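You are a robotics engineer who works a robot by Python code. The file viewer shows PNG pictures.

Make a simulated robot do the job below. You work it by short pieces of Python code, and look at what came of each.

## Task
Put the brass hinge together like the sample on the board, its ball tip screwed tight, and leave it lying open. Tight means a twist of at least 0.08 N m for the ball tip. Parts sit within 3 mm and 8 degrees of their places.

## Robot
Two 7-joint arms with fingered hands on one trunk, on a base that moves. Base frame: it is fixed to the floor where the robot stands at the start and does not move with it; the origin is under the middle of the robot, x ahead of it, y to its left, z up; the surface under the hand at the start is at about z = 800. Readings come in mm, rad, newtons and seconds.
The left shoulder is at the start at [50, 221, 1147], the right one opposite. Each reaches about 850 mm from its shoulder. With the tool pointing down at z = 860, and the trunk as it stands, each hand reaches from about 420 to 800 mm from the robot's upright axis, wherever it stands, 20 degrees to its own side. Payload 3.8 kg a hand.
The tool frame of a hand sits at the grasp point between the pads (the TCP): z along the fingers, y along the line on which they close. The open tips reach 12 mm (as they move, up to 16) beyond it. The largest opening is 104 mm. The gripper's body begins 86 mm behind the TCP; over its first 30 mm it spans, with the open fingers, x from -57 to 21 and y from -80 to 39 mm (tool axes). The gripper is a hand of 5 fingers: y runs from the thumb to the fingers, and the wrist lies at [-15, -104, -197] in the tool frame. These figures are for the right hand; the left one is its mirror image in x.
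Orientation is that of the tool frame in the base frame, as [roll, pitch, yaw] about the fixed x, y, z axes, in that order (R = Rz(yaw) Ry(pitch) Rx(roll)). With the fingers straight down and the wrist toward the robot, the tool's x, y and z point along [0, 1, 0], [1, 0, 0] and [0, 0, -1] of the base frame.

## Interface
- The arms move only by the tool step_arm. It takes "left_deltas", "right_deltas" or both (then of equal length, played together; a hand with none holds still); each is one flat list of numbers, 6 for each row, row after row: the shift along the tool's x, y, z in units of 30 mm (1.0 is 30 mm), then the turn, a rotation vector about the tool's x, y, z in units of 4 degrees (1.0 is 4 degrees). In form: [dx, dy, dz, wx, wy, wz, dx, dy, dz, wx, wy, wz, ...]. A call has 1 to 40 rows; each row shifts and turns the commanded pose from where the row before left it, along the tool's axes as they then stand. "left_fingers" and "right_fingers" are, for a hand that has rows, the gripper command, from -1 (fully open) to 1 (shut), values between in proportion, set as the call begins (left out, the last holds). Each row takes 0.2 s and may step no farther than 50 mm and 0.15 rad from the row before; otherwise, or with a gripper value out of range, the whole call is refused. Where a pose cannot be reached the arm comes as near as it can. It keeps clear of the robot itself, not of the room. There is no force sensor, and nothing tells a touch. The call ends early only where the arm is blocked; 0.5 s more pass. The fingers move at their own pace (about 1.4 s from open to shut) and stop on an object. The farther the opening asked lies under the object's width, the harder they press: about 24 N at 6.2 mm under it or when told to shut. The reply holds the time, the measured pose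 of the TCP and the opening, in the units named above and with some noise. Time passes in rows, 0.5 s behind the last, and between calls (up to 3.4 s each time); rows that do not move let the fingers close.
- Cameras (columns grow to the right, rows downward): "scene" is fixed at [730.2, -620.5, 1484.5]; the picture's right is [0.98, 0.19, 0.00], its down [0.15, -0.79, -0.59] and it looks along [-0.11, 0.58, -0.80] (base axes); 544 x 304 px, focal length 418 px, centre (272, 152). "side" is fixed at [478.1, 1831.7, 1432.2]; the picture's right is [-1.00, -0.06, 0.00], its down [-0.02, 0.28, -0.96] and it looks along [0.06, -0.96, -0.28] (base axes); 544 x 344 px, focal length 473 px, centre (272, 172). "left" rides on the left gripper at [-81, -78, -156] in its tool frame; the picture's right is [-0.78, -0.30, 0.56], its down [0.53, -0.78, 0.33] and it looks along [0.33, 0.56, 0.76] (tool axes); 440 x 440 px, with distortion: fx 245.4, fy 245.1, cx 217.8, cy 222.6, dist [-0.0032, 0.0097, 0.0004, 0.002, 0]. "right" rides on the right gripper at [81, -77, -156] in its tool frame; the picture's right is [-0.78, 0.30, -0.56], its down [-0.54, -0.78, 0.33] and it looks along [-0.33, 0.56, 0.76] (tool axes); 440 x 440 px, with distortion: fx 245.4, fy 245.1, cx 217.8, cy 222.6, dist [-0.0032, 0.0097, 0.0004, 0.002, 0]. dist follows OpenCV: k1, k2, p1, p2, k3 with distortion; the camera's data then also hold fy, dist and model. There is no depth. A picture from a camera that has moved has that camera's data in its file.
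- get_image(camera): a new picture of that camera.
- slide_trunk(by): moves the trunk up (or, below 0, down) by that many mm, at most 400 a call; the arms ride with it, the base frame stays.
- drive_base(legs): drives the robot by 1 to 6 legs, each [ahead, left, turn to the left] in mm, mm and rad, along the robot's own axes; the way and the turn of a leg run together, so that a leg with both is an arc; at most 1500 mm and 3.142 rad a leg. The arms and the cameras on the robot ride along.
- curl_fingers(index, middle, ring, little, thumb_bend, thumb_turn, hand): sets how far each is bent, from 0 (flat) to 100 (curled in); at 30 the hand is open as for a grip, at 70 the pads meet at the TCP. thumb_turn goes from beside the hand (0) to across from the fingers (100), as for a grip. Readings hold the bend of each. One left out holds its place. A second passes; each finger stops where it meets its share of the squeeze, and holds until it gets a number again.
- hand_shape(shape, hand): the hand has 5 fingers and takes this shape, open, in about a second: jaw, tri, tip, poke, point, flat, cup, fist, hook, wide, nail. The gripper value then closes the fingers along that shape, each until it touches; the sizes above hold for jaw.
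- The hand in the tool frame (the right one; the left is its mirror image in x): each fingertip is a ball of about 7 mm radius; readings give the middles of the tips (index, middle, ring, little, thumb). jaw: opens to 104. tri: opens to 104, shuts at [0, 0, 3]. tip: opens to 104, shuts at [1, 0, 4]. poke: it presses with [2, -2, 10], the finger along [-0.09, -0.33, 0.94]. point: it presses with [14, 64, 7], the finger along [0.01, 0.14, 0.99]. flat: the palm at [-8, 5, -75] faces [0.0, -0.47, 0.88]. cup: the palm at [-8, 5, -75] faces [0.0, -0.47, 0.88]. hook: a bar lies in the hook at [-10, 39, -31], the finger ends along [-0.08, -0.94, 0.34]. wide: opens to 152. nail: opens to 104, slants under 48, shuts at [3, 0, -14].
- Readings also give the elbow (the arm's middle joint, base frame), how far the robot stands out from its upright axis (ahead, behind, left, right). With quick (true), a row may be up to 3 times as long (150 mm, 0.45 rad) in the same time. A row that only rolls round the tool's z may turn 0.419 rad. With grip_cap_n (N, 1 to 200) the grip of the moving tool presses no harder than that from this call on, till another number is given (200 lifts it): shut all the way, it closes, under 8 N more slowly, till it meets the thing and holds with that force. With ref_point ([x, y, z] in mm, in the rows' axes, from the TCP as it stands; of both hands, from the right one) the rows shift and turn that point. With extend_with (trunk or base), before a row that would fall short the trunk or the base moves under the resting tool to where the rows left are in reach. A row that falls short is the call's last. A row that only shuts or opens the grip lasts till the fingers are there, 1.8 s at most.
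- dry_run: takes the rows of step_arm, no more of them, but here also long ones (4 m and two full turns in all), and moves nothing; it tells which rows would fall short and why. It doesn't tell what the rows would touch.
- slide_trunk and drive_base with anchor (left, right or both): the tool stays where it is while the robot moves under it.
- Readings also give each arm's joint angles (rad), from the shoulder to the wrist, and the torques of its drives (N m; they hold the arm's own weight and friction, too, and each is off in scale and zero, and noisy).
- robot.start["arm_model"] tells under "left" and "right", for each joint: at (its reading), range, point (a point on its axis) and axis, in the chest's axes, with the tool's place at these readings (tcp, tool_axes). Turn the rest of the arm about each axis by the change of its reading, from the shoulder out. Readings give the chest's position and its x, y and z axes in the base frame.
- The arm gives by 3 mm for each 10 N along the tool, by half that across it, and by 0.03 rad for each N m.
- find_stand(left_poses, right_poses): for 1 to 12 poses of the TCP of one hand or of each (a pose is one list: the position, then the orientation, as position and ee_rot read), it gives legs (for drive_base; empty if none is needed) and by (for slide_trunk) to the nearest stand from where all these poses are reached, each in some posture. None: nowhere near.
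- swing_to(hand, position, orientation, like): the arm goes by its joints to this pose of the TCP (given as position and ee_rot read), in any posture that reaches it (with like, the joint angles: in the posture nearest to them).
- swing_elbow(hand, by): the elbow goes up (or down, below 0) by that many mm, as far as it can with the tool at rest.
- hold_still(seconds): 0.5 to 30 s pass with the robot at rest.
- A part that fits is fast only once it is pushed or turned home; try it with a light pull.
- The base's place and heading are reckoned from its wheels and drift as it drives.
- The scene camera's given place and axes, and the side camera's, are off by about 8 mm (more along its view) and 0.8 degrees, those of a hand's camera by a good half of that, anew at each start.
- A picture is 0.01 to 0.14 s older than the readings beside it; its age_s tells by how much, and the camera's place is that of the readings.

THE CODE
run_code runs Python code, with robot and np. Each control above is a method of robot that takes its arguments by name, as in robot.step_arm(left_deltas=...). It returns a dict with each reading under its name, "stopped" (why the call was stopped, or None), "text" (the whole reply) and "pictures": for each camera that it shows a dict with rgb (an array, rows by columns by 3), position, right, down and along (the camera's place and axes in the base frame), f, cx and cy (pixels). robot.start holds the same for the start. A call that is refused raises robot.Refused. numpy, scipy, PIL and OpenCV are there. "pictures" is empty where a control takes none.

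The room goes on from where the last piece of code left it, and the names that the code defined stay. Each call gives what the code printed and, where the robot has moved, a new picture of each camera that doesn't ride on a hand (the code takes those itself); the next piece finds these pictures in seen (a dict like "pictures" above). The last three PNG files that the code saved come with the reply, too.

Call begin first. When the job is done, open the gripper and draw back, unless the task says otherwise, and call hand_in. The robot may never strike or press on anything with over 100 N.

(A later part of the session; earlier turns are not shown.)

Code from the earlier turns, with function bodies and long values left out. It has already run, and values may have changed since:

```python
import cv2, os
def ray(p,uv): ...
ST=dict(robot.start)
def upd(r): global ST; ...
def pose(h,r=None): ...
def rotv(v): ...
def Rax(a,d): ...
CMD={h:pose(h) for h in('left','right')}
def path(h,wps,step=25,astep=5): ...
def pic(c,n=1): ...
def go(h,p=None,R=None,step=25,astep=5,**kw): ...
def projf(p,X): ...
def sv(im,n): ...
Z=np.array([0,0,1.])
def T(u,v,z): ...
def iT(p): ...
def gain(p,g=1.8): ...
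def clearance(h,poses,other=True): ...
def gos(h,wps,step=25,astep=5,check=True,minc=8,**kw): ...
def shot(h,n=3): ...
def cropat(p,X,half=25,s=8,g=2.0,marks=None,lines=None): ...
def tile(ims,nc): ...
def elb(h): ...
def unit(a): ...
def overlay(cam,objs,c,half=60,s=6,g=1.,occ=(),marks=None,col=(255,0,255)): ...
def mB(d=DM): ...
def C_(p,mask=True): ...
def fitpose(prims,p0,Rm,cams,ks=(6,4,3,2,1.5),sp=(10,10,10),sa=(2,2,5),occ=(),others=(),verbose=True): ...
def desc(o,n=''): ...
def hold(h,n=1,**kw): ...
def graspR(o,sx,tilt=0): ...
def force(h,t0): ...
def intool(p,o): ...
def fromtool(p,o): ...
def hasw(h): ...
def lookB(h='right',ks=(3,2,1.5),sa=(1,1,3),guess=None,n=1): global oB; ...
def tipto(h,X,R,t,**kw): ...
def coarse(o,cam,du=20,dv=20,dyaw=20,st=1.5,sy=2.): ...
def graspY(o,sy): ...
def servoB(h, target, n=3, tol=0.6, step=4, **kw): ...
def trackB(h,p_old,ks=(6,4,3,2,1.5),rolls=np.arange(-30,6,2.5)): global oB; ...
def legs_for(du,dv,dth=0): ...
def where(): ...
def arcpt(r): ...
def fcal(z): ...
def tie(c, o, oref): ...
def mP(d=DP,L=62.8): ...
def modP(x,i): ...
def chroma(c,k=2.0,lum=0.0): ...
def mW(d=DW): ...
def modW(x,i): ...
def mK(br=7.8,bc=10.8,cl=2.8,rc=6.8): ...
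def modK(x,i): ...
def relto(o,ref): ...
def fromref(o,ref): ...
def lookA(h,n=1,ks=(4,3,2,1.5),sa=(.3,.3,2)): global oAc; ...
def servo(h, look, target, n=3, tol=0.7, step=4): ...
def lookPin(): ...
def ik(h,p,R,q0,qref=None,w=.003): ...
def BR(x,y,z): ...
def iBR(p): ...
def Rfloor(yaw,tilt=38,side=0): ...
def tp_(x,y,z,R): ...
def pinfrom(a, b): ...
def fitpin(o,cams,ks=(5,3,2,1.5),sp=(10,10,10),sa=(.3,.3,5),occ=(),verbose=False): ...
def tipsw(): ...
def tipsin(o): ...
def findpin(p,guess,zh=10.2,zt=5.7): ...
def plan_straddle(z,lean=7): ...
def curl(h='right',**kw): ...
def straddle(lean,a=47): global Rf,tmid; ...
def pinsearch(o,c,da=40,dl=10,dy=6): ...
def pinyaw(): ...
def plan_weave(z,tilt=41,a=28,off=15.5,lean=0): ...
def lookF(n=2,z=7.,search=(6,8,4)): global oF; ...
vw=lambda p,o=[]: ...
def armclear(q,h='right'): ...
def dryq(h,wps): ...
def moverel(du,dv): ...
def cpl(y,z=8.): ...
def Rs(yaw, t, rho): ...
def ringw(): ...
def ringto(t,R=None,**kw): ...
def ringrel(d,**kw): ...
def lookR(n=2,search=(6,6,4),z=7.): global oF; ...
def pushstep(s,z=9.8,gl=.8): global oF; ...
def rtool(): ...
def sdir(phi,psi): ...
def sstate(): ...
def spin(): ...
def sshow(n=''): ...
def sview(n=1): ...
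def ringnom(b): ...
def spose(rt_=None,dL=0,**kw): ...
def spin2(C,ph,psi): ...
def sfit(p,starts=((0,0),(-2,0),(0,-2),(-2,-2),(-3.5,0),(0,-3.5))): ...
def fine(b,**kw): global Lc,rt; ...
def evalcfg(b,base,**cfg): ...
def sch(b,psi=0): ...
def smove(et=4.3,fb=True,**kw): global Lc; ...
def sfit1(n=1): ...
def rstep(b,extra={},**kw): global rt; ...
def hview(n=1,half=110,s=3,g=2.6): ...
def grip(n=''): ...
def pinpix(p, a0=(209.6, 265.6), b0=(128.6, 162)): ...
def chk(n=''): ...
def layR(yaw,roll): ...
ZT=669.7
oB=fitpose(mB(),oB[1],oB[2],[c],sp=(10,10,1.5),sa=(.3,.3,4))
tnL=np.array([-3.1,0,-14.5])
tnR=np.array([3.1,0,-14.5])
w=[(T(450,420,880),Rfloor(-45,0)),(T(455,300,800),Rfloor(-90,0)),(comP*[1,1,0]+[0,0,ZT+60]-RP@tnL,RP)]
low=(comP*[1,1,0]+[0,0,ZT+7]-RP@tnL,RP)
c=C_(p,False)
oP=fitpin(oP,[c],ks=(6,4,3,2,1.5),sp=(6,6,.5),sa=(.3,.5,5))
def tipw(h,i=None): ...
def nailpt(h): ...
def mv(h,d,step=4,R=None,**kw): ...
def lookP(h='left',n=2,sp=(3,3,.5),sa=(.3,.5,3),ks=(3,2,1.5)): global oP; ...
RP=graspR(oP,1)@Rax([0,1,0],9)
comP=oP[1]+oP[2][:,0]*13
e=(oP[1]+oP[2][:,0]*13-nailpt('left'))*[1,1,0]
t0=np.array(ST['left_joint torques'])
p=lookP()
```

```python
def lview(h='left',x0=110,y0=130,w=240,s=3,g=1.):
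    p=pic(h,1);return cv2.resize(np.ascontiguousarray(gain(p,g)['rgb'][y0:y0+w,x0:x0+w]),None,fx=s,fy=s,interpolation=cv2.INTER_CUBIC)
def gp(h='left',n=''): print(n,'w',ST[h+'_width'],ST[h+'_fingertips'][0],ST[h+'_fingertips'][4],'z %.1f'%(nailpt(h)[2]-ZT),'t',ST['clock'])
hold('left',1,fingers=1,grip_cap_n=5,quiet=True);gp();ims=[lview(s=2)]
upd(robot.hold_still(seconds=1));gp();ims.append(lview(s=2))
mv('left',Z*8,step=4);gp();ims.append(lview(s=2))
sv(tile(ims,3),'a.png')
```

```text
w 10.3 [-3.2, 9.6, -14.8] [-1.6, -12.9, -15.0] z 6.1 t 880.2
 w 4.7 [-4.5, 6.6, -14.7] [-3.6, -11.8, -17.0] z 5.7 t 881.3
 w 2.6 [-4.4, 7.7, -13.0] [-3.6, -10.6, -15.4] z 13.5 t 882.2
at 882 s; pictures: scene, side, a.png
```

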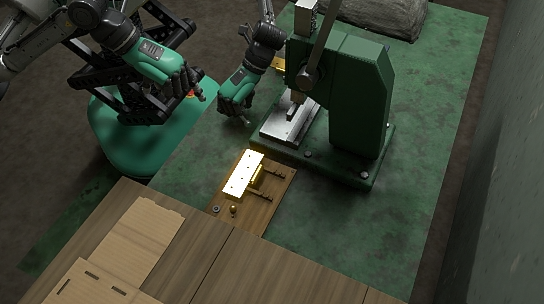

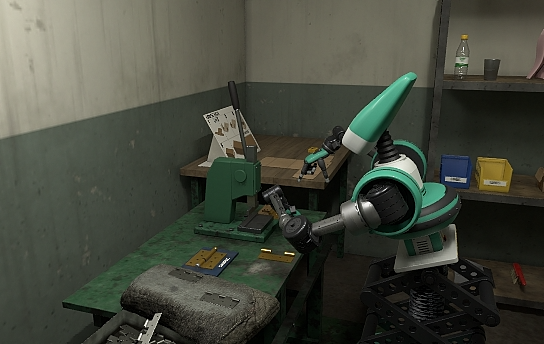

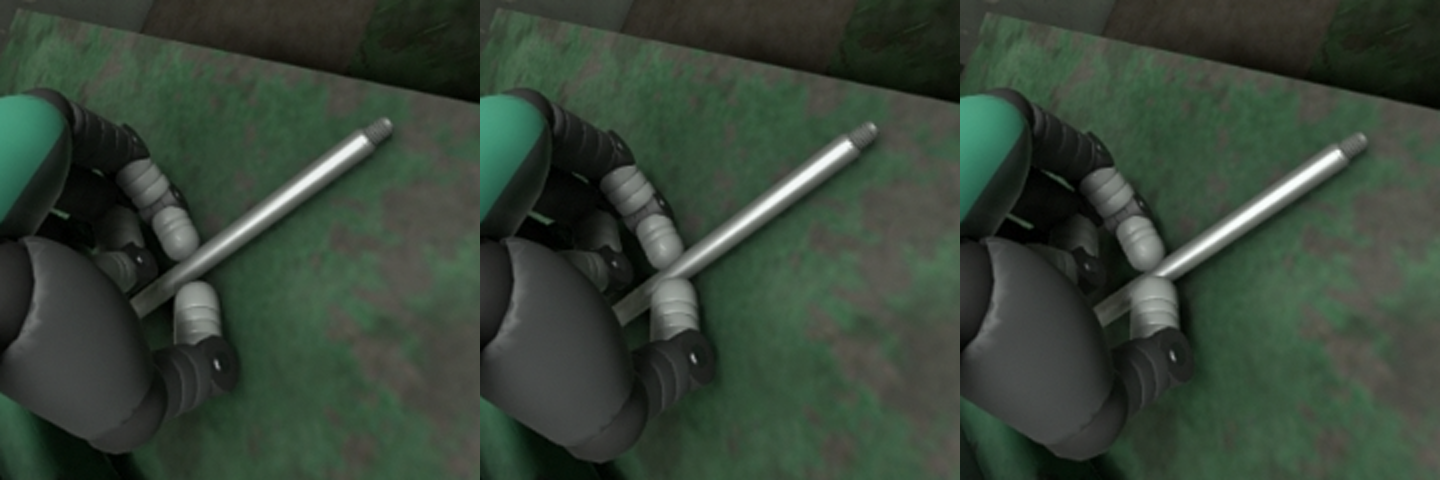

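```python
hold('left',2,fingers=.6,grip_cap_n=200,quiet=True);gp()
p=lookP()
e=(oP[1]+oP[2][:,0]*14-nailpt('left'))*[1,1,0];mv('left',e+Z*(ZT+9-nailpt('left')[2]));gp()
t0=np.array(ST['left_joint torques'])
for k in range(6):
    mv('left',-Z*1.5,step=2);print('z %.1f'%(nailpt('left')[2]-ZT),'err',iT(pose('left')[0]-CMD['left'][0]).round(1),'F',force('left',t0).round(1),ST['left_fingertips'][0],ST['left_fingertips'][4],(np.array([tipw('left',0)[2],tipw('left',4)[2]])-ZT).round(1))
    if force('left',t0)[2]>7: break
p=lookP();sv(overlay(C_(p,False),[oP],oP[1],90,5,1.0),'a.png')
```

```text
w 20.8 [-3.4, 18.2, -14.0] [-1.6, -17.3, -15.4] z 14.2 t 883.9
  pin p [463.73 195.67 675.25] yaw -32.59 pitch 1.71 roll 0.03
   nail in pin [9.5 0.8 8.3] z-ZT 14.2 w 20.8
 w 20.8 [-3.4, 18.2, -14.0] [-1.6, -17.3, -15.4] z 9.4 t 885.2
z 6.6 err [-0.9  0.1 -0.4] F [-0.1  0.4  0.7] [-3.4, 18.2, -14.0] [-1.6, -17.3, -15.4] [6.1 7.6]
z 6.7 err [-1.3  2.1  1.2] F [0.1 0.2 1.2] [-3.4, 18.2, -14.0] [-1.6, -17.3, -15.4] [6.1 7.7]
z 6.6 err [-0.8 -0.4  2.6] F [-0.5 -0.6  2.6] [-3.4, 17.4, -14.5] [-1.6, -17.3, -15.4] [6.7 7.5]
z 4.4 err [-1.2  0.5  2. ] F [-0.7  0.2  6.3] [-2.4, 17.3, -15.3] [-1.6, -17.3, -15.4] [5.5 5.4]
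z 4.4 err [-1.3  0.7  3.5] F [-0.6 -1.5  9.2] [-2.8, 17.0, -14.0] [-1.6, -17.3, -15.4] [4.2 5.4]
  pin p [463.59 195.65 675.25] yaw -33.98 pitch 1.77 roll 0.08
   nail in pin [15.9  1.7 -1.2] z-ZT 4.8 w 20.7
at 888 s; pictures: scene, side, a.png
```

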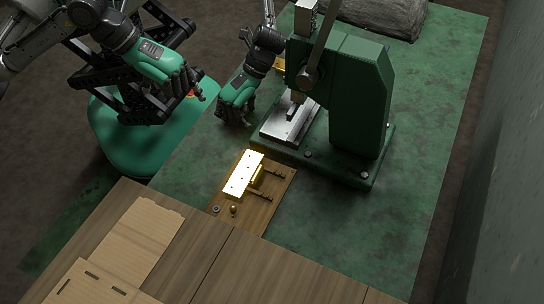

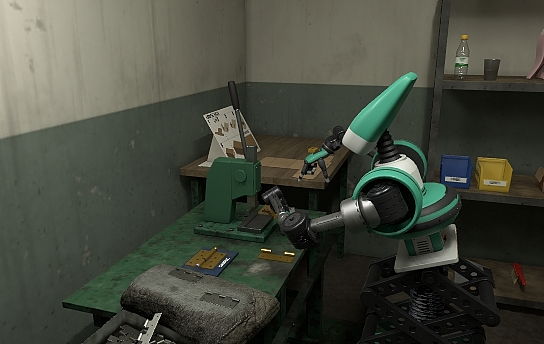

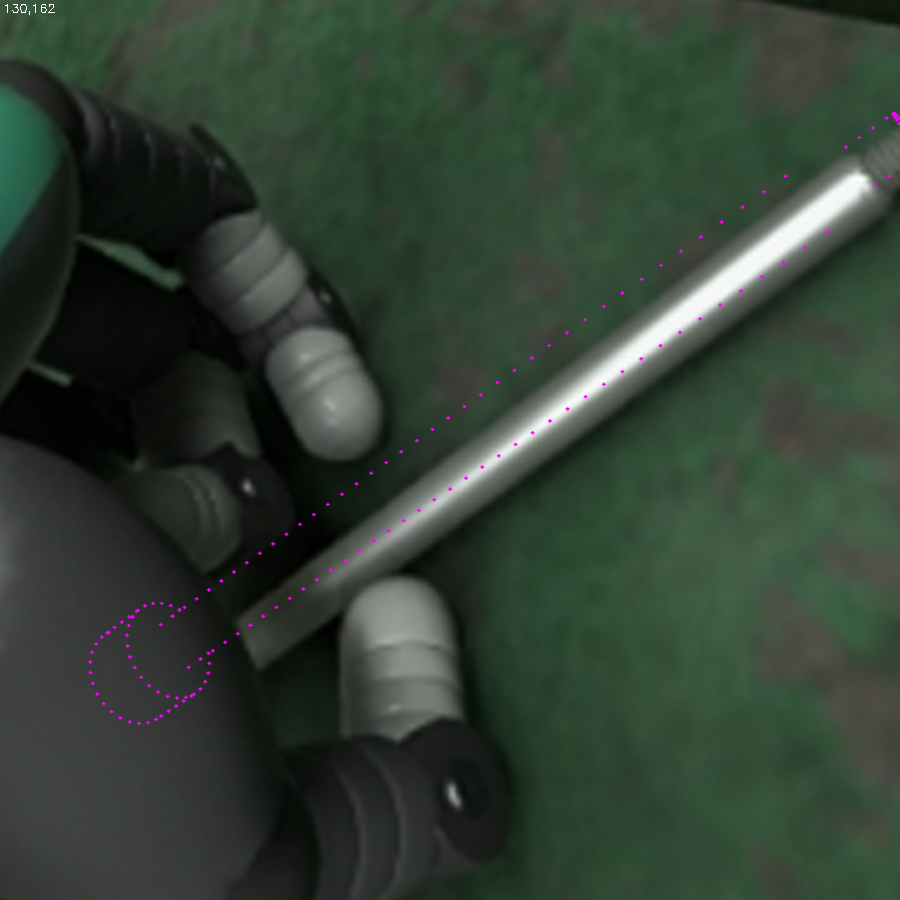

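```python
hold('left',1,fingers=1,grip_cap_n=7,quiet=True);gp();ims=[lview(s=2)]
upd(robot.hold_still(seconds=1.2));gp();ims.append(lview(s=2));print(force('left',t0))
mv('left',Z*11,step=5);gp();ims.append(lview(s=2))
upd(robot.hold_still(seconds=1.));gp();ims.append(lview(s=2))
sv(tile(ims,2),'a.png')
```

```text
w 7.1 [-4.2, 9.4, -14.1] [-0.9, -10.7, -14.8] z 5.6 t 889.3
 w 5.6 [-3.8, 8.0, -15.3] [-3.1, -10.2, -16.5] z 4.4 t 890.5
[-1.657 -1.574  6.502]
 w 4.2 [-3.8, 7.9, -13.9] [-2.1, -10.6, -15.7] z 13.0 t 891.6
 w 3.6 [-4.4, 6.9, -14.3] [-3.1, -9.5, -14.7] z 13.0 t 892.6
at 893 s; pictures: scene, side, a.png
```

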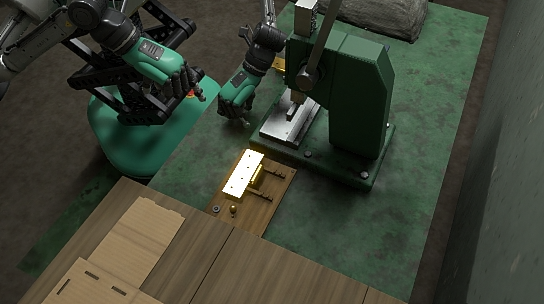

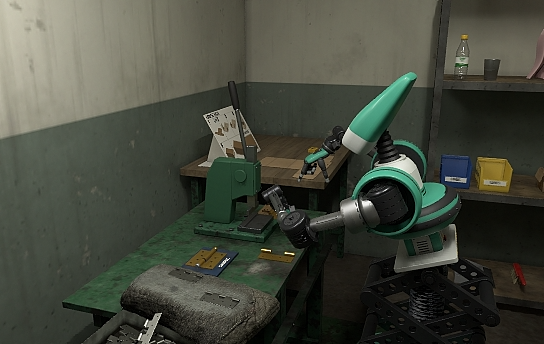

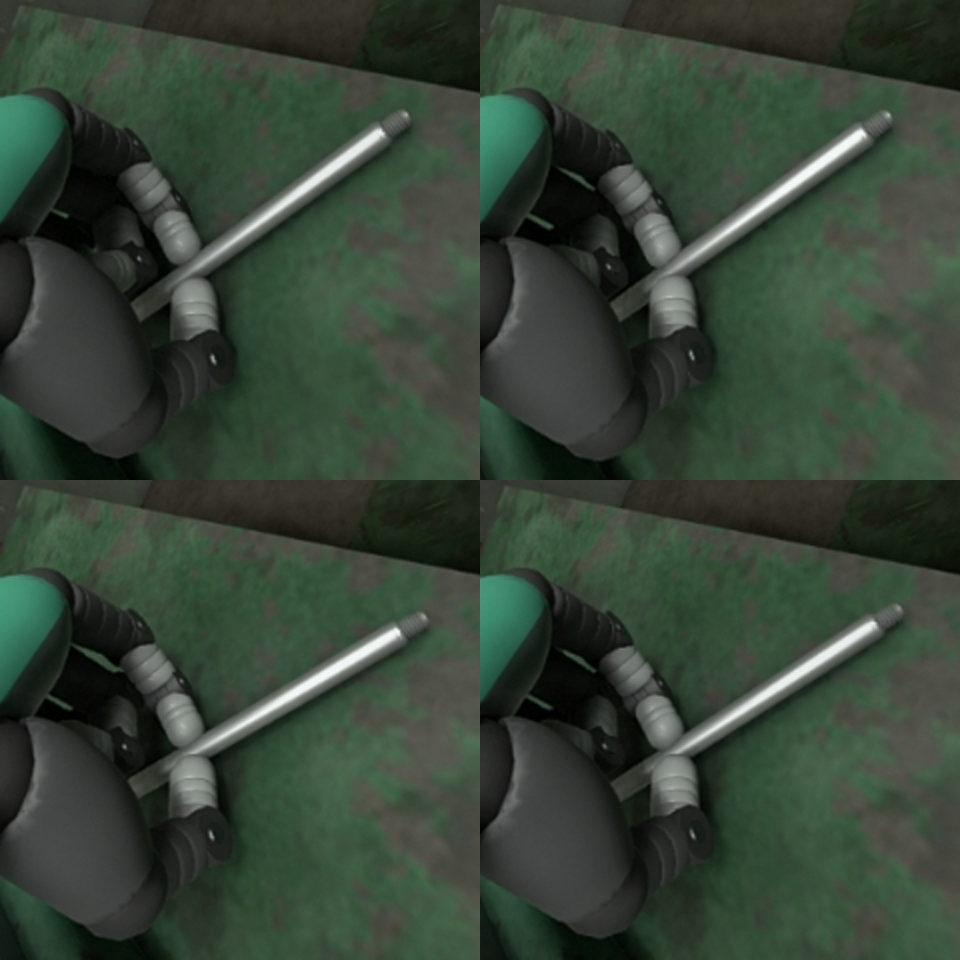

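```python
def pinline(p,o,amin=-55,amax=5,rng=6):
    # robust: the dark outline on both sides and the threaded end, searched coarsely before the edge fit
    return o
p=shot('left',3);c=C_(p,False);gp()
N=nailpt('left');o1,v1=ray(c,(110+(903-480)/2-.25,130+(609-480)/2-.25));v1=unit(v1)
for Lg in(80,83,86):
    bq=v1@(o1-N);s=-bq+np.sqrt(bq**2-((o1-N)@(o1-N)-Lg**2));tp=o1+v1*s;print(Lg,iT(tp-N).round(1),round(tp[2]-ZT,1),round(s))
sv(cropat(p,(N+tp)/2,80,6,1.2,marks=[tipw('left',0),tipw('left',4)]),'a.png')
```

```text
w 3.6 [-4.4, 6.9, -14.3] [-3.1, -9.5, -14.7] z 12.9 t 893.1
code143:8: RuntimeWarning: invalid value encountered in sqrt
  bq=v1@(o1-N);s=-bq+np.sqrt(bq**2-((o1-N)@(o1-N)-Lg**2));tp=o1+v1*s;print(Lg,iT(tp-N).round(1),round(tp[2]-ZT,1),round(s))
Traceback (most recent call last):
  File "code143", line 8, in <module>
    bq=v1@(o1-N);s=-bq+np.sqrt(bq**2-((o1-N)@(o1-N)-Lg**2));tp=o1+v1*s;print(Lg,iT(tp-N).round(1),round(tp[2]-ZT,1),round(s))
                                                                                                                    ~~~~~^^^
ValueError: cannot convert float NaN to integer
at 893 s; pictures: scene, side
```

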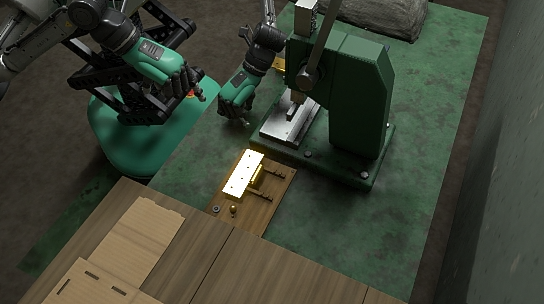

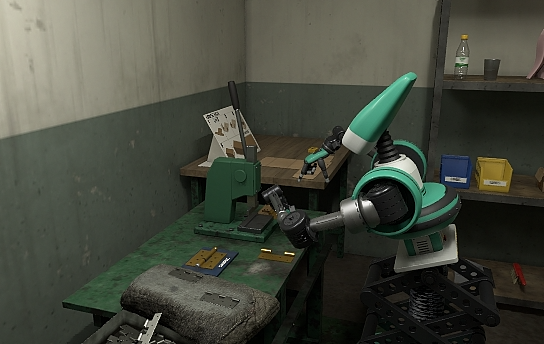

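```python
pr=pic('right',3);pr['tp'],pr['tR']=pose('right');pr['h']='right'
sv(tile([cropat(p,N-oP[2][:,0]*35,80,5,1.2,marks=[tipw('left',0),tipw('left',4)]),cropat(pr,N,80,5,1.5,marks=[tipw('left',0),tipw('left',4)])],2),'a.png')
```

```text
at 893 s; pictures: a.png
```

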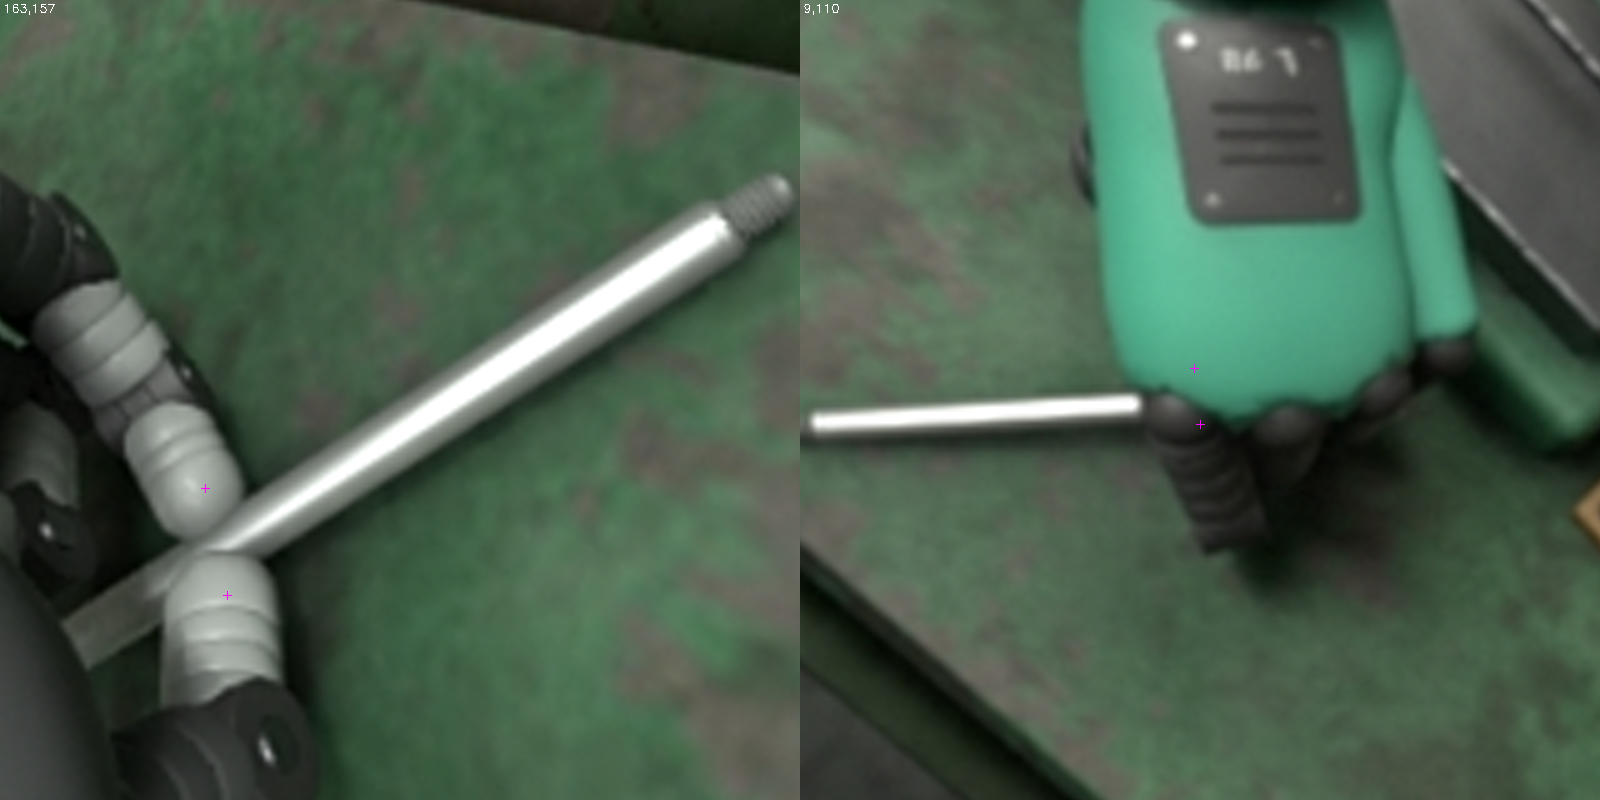

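```python
ims=[]
mv('left',T(12,30,6),step=8);gp();ims.append(lview(s=2))
mv('left',T(0,30,8),step=8);gp();ims.append(lview(s=2))
upd(robot.hold_still(seconds=2));gp();ims.append(lview(s=2))
sv(tile(ims,3),'a.png')
```

```text
w 3.2 [-4.4, 6.9, -14.3] [-3.1, -9.5, -14.7] z 16.4 t 894.3
 w 3.2 [-4.4, 6.9, -14.3] [-3.1, -9.5, -14.7] z 25.0 t 895.5
 w 3.2 [-4.4, 6.9, -14.3] [-3.1, -9.5, -14.7] z 24.8 t 897.5
at 897 s; pictures: scene, side, a.png
```

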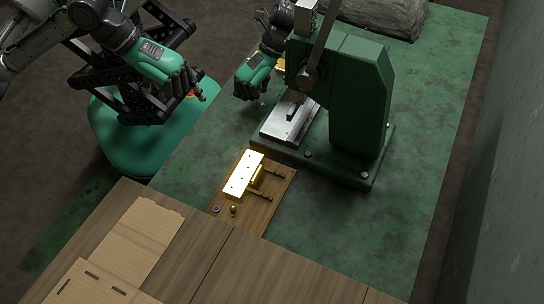

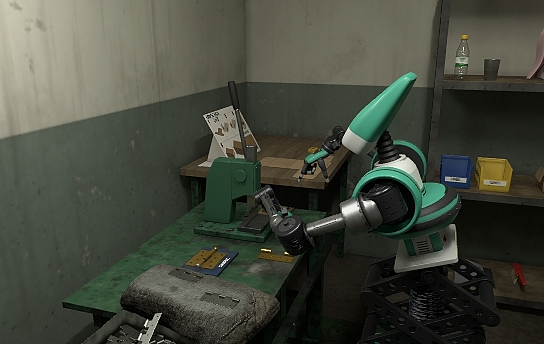

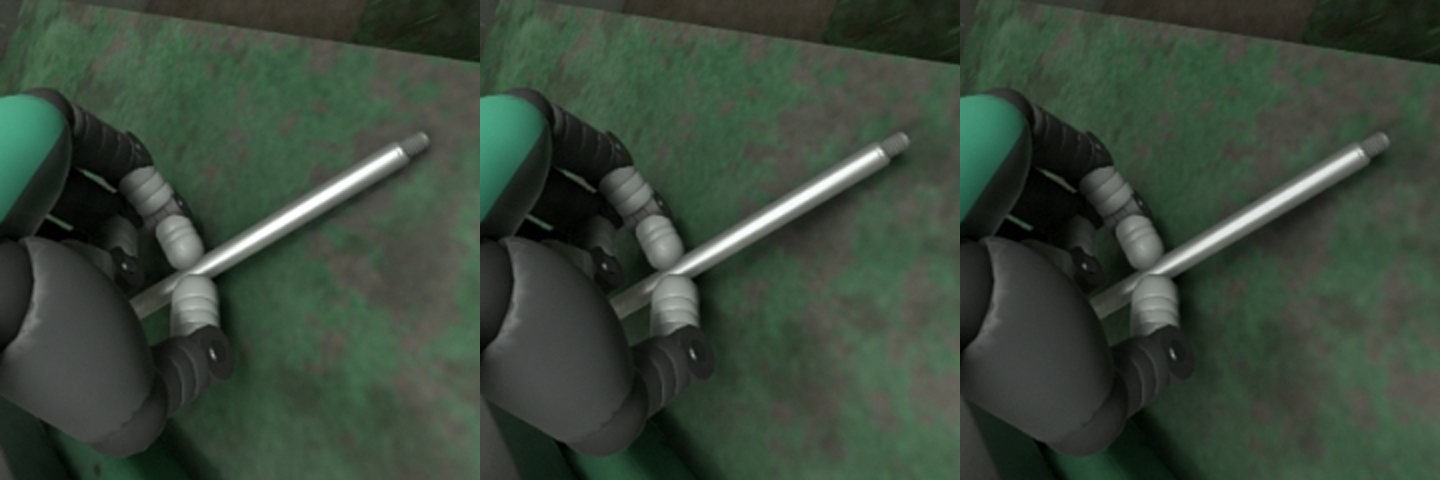

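```python
def RLy(yaw,lean=9): return Rfloor(yaw,0)@Rax([0,1,0],lean)
def npose(X,R,h='left'): return (np.array(X)-R@(tnL if h=='left' else tnR),R)
w=[npose(T(490,310,ZT+32),RLy(-115)),npose(T(510,365,ZT+36),RLy(-102)),npose(T(570,385,ZT+36),RLy(-92)),npose(T(642,385,ZT+34),RLy(-92))]
print(dryq('left',w+[npose(T(560,385,ZT+8),RLy(-92))]),clearance('left',path('left',w)))
ims=[]
for k in w:
    gos('left',[k],10,2.5,minc=5,quiet=True);gp();ims.append(lview(s=2))
    if ST['left_width']<1.5: break
elb('left');sv(tile(ims,2),'a.png')
```

```text
ok (np.float64(31.5), 'anvil', 'sphere', 7, 'row', 4)
 w 2.6 [-4.4, 6.9, -14.3] [-2.3, -9.9, -14.9] z 31.8 t 899.3
 w 2.6 [-4.4, 6.9, -14.3] [-1.8, -11.1, -14.6] z 35.6 t 900.9
 w 2.6 [-4.4, 6.9, -14.3] [-1.8, -11.1, -14.6] z 36.1 t 902.7
 w 2.6 [-4.4, 6.9, -14.3] [-1.8, -11.1, -14.6] z 33.5 t 904.9
left shoulder [ 81. 591. 983.] elbow [349. 650. 879.] wrist [636. 488. 888.] arm clearance (34.4, 'bag')
at 905 s; pictures: scene, side, a.png
```

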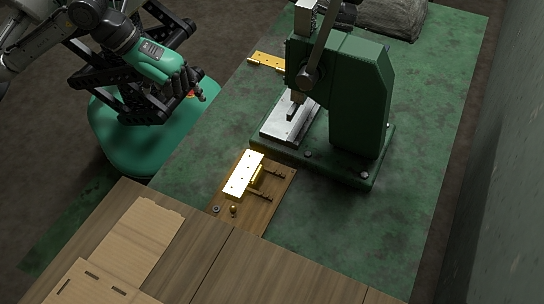

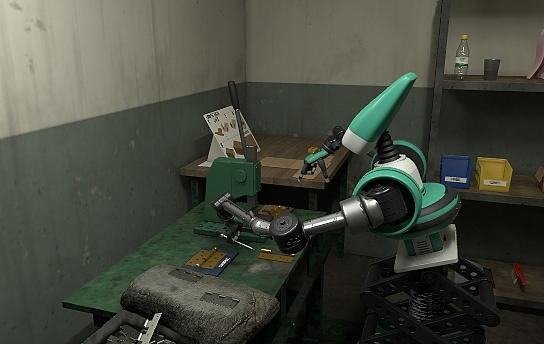

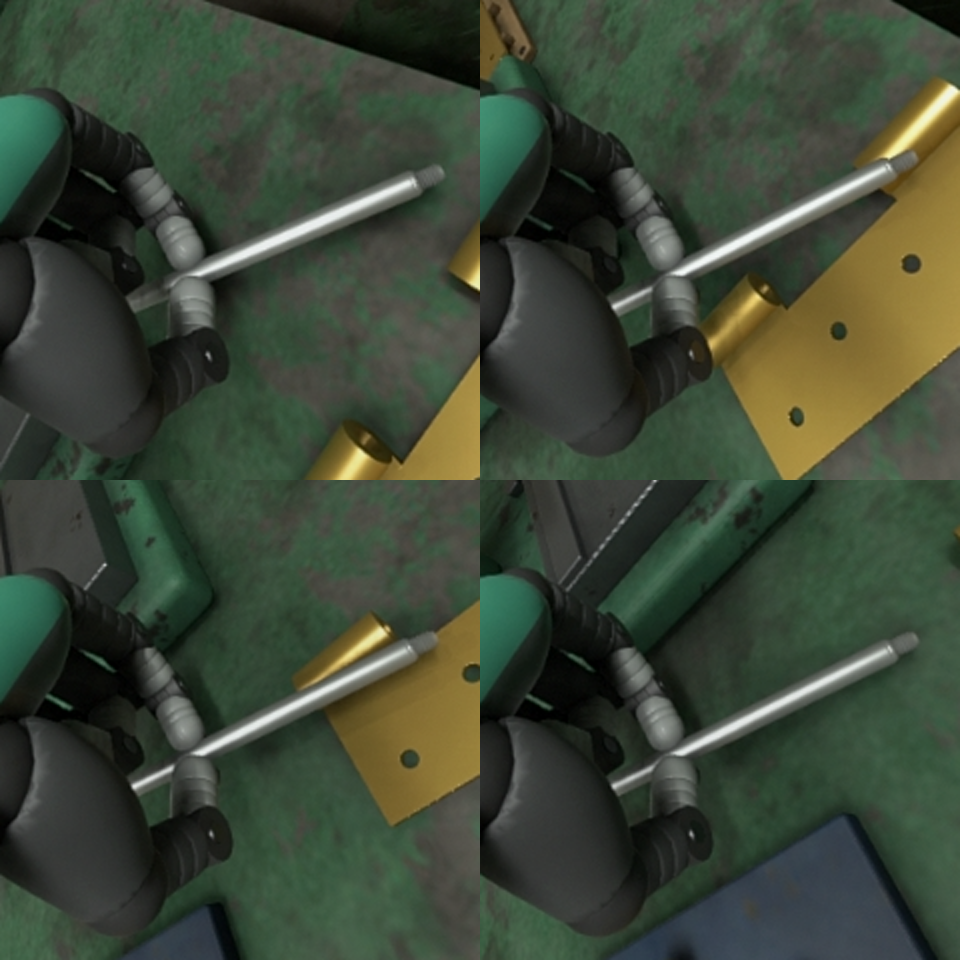

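```python
gos('right',[(T(450,150,820),Rfloor(35,0)),(T(475,255,740),Rfloor(45,0))],25,5);elb('right')
def both(n=2):
    upd(robot.hold_still(seconds=.5));out=[]
    for h in('left','right'):
        p=pic(h,n);p['tp'],p['tR']=pose(h);p['h']=h;p['tips']=np.array(ST[h+'_fingertips']);out.append(p)
    return out
pl,pr=both(3);gp()
sv(tile([cv2.resize(pl['rgb'],None,fx=2,fy=2,interpolation=cv2.INTER_CUBIC),cv2.resize(gain(pr,1.3)['rgb'],None,fx=2,fy=2,interpolation=cv2.INTER_CUBIC)],2),'a.png')
```

```text
right pos [525.3 124.6 738.3] err [ 0.486  1.228 -1.7  ] aerr [0.174 0.272 0.092] w 104.0 q [-0.445  2.32   0.564  2.199  1.381 -0.391  0.599] t 907.6
right shoulder [ 80. 149. 983.] elbow [ 248.  -55. 1111.] wrist [412. 172. 936.] arm clearance (128.2, 'phead')
 w 2.6 [-4.4, 6.9, -14.3] [-1.8, -11.1, -14.6] z 33.1 t 908.1
at 908 s; pictures: scene, side, a.png
```

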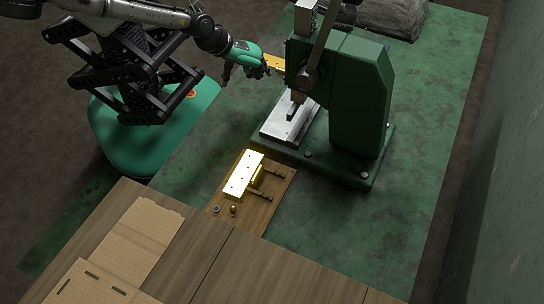

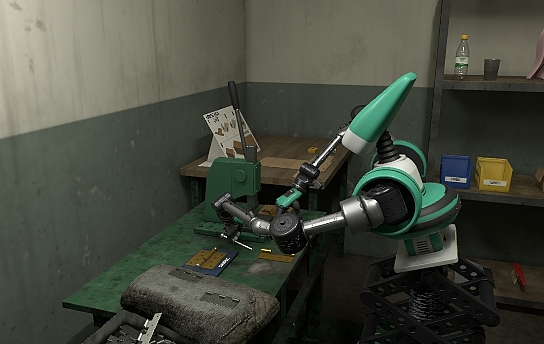

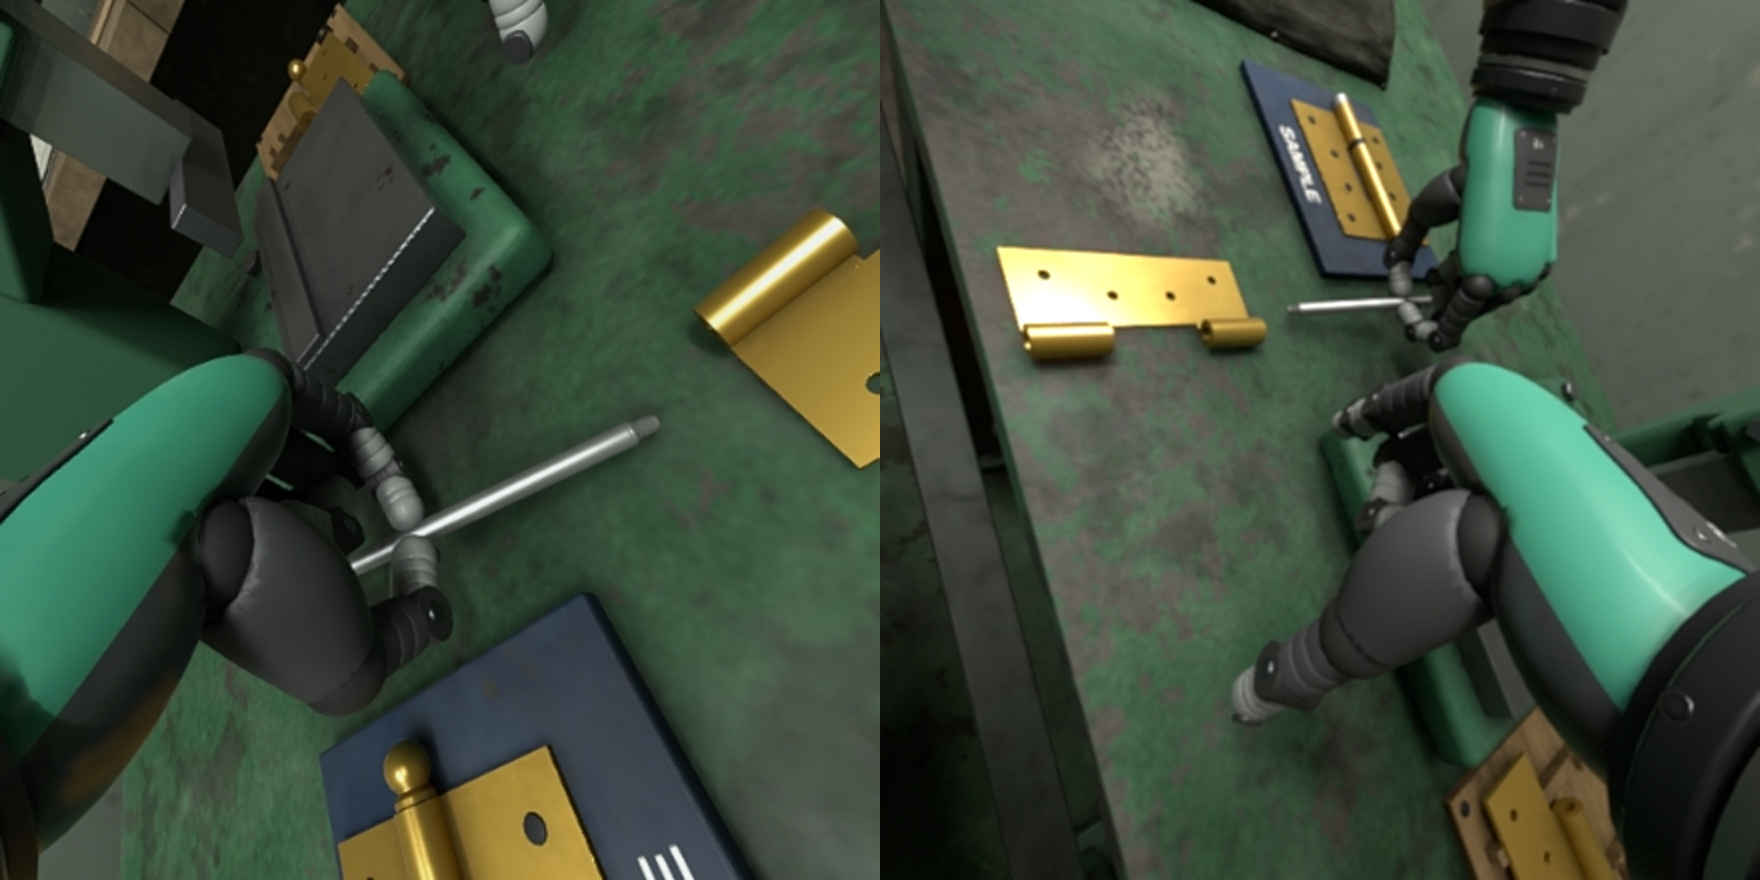

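```python
def fitB(c,o,ks=(4,3,2,1.5),sp=(6,6,2),sa=(.4,.4,2),occ=()): return fitpose(mB(),o[1],o[2],[c],ks=ks,sp=sp,sa=sa,verbose=False,occ=occ)
cl,cr=C_(pl,False),C_(pr,False)
oBr=fitB(cr,coarse(oB,cr,8,8,4));desc(oBr,'B right')
oBl=fitB(cl,coarse(oBr,cl,8,8,4),sa=(.4,.4,1));desc(oBl,'B left')
oB=oBr;cl2=tie(cl,oBl,oB)
def tri2(cams,uvs):
    A=np.zeros((3,3));b=np.zeros(3)
    for c,uv in zip(cams,uvs):
        o,v=ray(c,uv);v=unit(v);M=np.eye(3)-np.outer(v,v);A+=M;b+=M@o
    X=np.linalg.solve(A,b);return X,[np.linalg.norm(projf(c,X)[0]-uv).round(2) for c,uv in zip(cams,uvs)]
Xt,e=tri2([cl2,cr],[(657/2-.25,423/2-.25),(409/2-.25,310/2-.25)]);Xg,e2=tri2([cl2,cr],[(413/2-.25,533/2-.25),(530/2-.25,302/2-.25)])
print(((Xt-oB[1])@oB[2]).round(1),e,((Xg-oB[1])@oB[2]).round(1),e2,((nailpt('left')-oB[1])@oB[2]).round(1))
def pinat(Xt,x):
    x=unit(x);y=unit(np.cross(Z,x));return (mP(),Xt+x*69.8,np.array([x,y,np.cross(x,y)]).T)
def mPv(a1): return [('cyl',-58.,a1,3.98,'s',30),('cyl',-69.8,-62.8,2.7,'s0',5)]
o=pinat(Xt,Xg-Xt);o=(mPv(5),o[1],o[2])
o=fitpin(o,[cl2,cr],ks=(2,1.5),sp=(2,2,2),sa=(.1,3,3),verbose=True);oP=(mP(),o[1],o[2])
def pinB(n=''):
    r=relto(oP,oB);t=r[1]-r[2][:,0]*69.8;x=r[2][:,0];print(n,'tip in B',t.round(2),'yaw %.2f pitch %.2f'%(np.degrees(np.arctan2(x[1],x[0])),np.degrees(np.arcsin(x[2]))));return t,x
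pinB()
sv(tile([overlay(cl2,[o,oB],Xt,110,4,1.1),overlay(cr,[o,oB],Xt,110,4,1.3)],2),'a.png')
```

```text
B right p [468.   379.66 678.07] yaw 1.07 pitch -0.04 roll 0.60
B left p [469.21 379.7  676.93] yaw 0.73 pitch -0.07 roll 0.58
[91.3 13.8  0.4] [np.float64(0.81), np.float64(0.35)] [175.6   3.1  27. ] [np.float64(3.65), np.float64(1.85)] [174.9   3.1  24.8]
fit n 164 med 0.14 inl 0.93 x [ 0.088  1.019 -1.883 -0.     1.625  1.194] sd [0.121 0.117 0.226 0.05  0.35  0.168]
 tip in B [90.69 13.49  0.39] yaw -6.06 pitch 15.77
at 908 s; pictures: a.png
```

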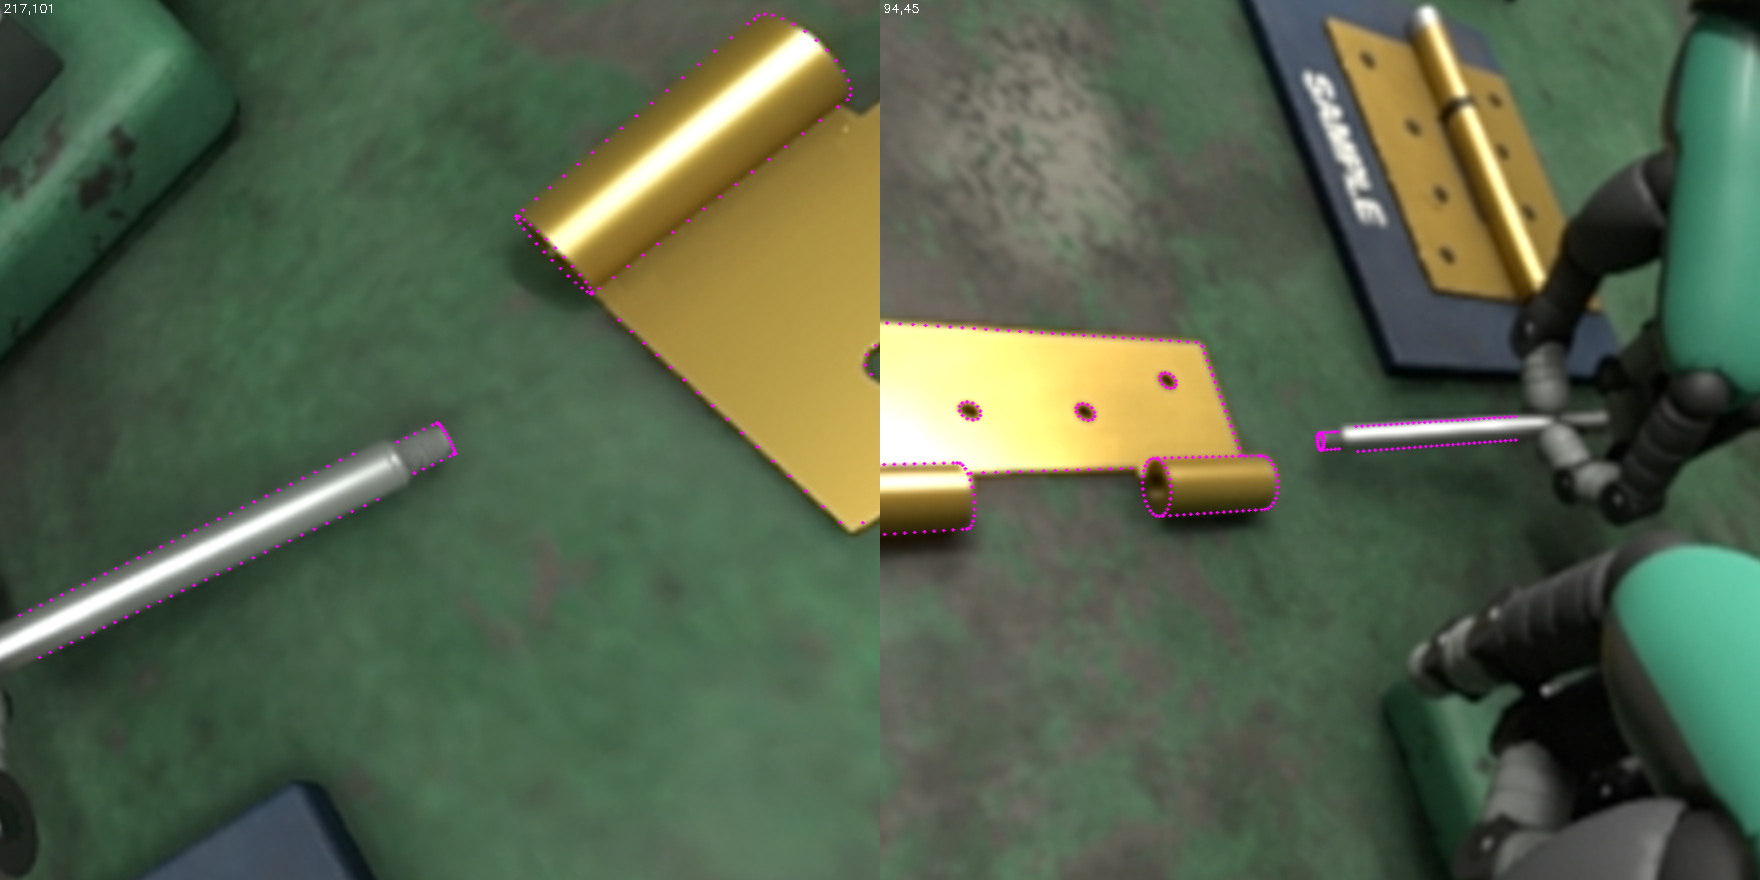

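```python
PinL=intool(pl,oP);Bl_rel=relto(oBl,oB)
def look2(n=2,a1=5,show_=True):
    global oB,oBl,oP,PinL,pl,pr,cl2,cr,oPv
    pl,pr=both(n);cl,cr=C_(pl,False),C_(pr,False);g=fromtool(pl,PinL);gv=(mPv(a1),g[1],g[2])
    old=oB;oB=fitB(cr,oB,ks=(3,2,1.5),sp=(3,3,1),sa=(.3,.3,1.5),occ=[gv])
    oBl=fitB(cl,fromref(relto(oBl,old),oB),ks=(4,3,2,1.5),sp=(3,3,1.5),sa=(.3,.3,.7),occ=[gv]);cl2=tie(cl,oBl,oB)
    g=fromref(relto(g,oBl),oB) if False else g
    oPv=fitpin(gv,[cl2,cr],ks=(4,3,2,1.5),sp=(2,2,2),sa=(.1,3,3),occ=[oB]);oP=(mP(),oPv[1],oPv[2]);PinL=intool(pl,oP)
    desc(oB,'  B');r=pinB('  ');gp(n='  ');return r
def view2(half=70,s=6):
    X=oB[1]+oB[2][:,0]*70;return tile([overlay(cl2,[oPv,oB],X,half,s,1.1),overlay(cr,[oPv,oB],X,half*2//3,s*3//2,1.4)],2)
def pinmove(tip,yaw,pitch,step=5,astep=2):
    # rigid move of the left hand that takes the pin to this tip place and direction, in B's frame
    x=oB[2]@np.array([np.cos(np.radians(pitch))*np.cos(np.radians(yaw)),np.cos(np.radians(pitch))*np.sin(np.radians(yaw)),np.sin(np.radians(pitch))])
    x0=oP[2][:,0];ax=np.cross(x0,x);M=rotv(unit(ax)*np.arcsin(np.linalg.norm(ax))) if np.linalg.norm(ax)>1e-6 else np.eye(3)
    t0_=oP[1]-x0*69.8;t1=oB[1]+oB[2]@np.array(tip,float);P_,R_=CMD['left']
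    return go('left',t1+M@(P_-t0_),M@R_,step=step,astep=astep,check=False,quiet=True)
pinmove([80,4,3],0,10.5);look2();a=view2()
pinmove([69,0,0],0,10);look2();sv(tile([a,view2()],1),'a.png')
```

```text
B p [468.12 379.64 677.91] yaw 1.08 pitch -0.02 roll 0.65
   tip in B [79.86  1.6  -0.6 ] yaw 0.85 pitch 14.74
   w 2.5 [-4.4, 6.9, -14.3] [-3.0, -10.0, -14.8] z 29.0 t 909.7
  B p [468.12 379.65 677.88] yaw 1.04 pitch 0.01 roll 0.70
   tip in B [68.75 -0.48 -1.1 ] yaw 0.02 pitch 10.07
   w 1.8 [-4.4, 6.9, -14.3] [-3.0, -10.0, -14.8] z 21.9 t 911.2
at 911 s; pictures: scene, side, a.png
```

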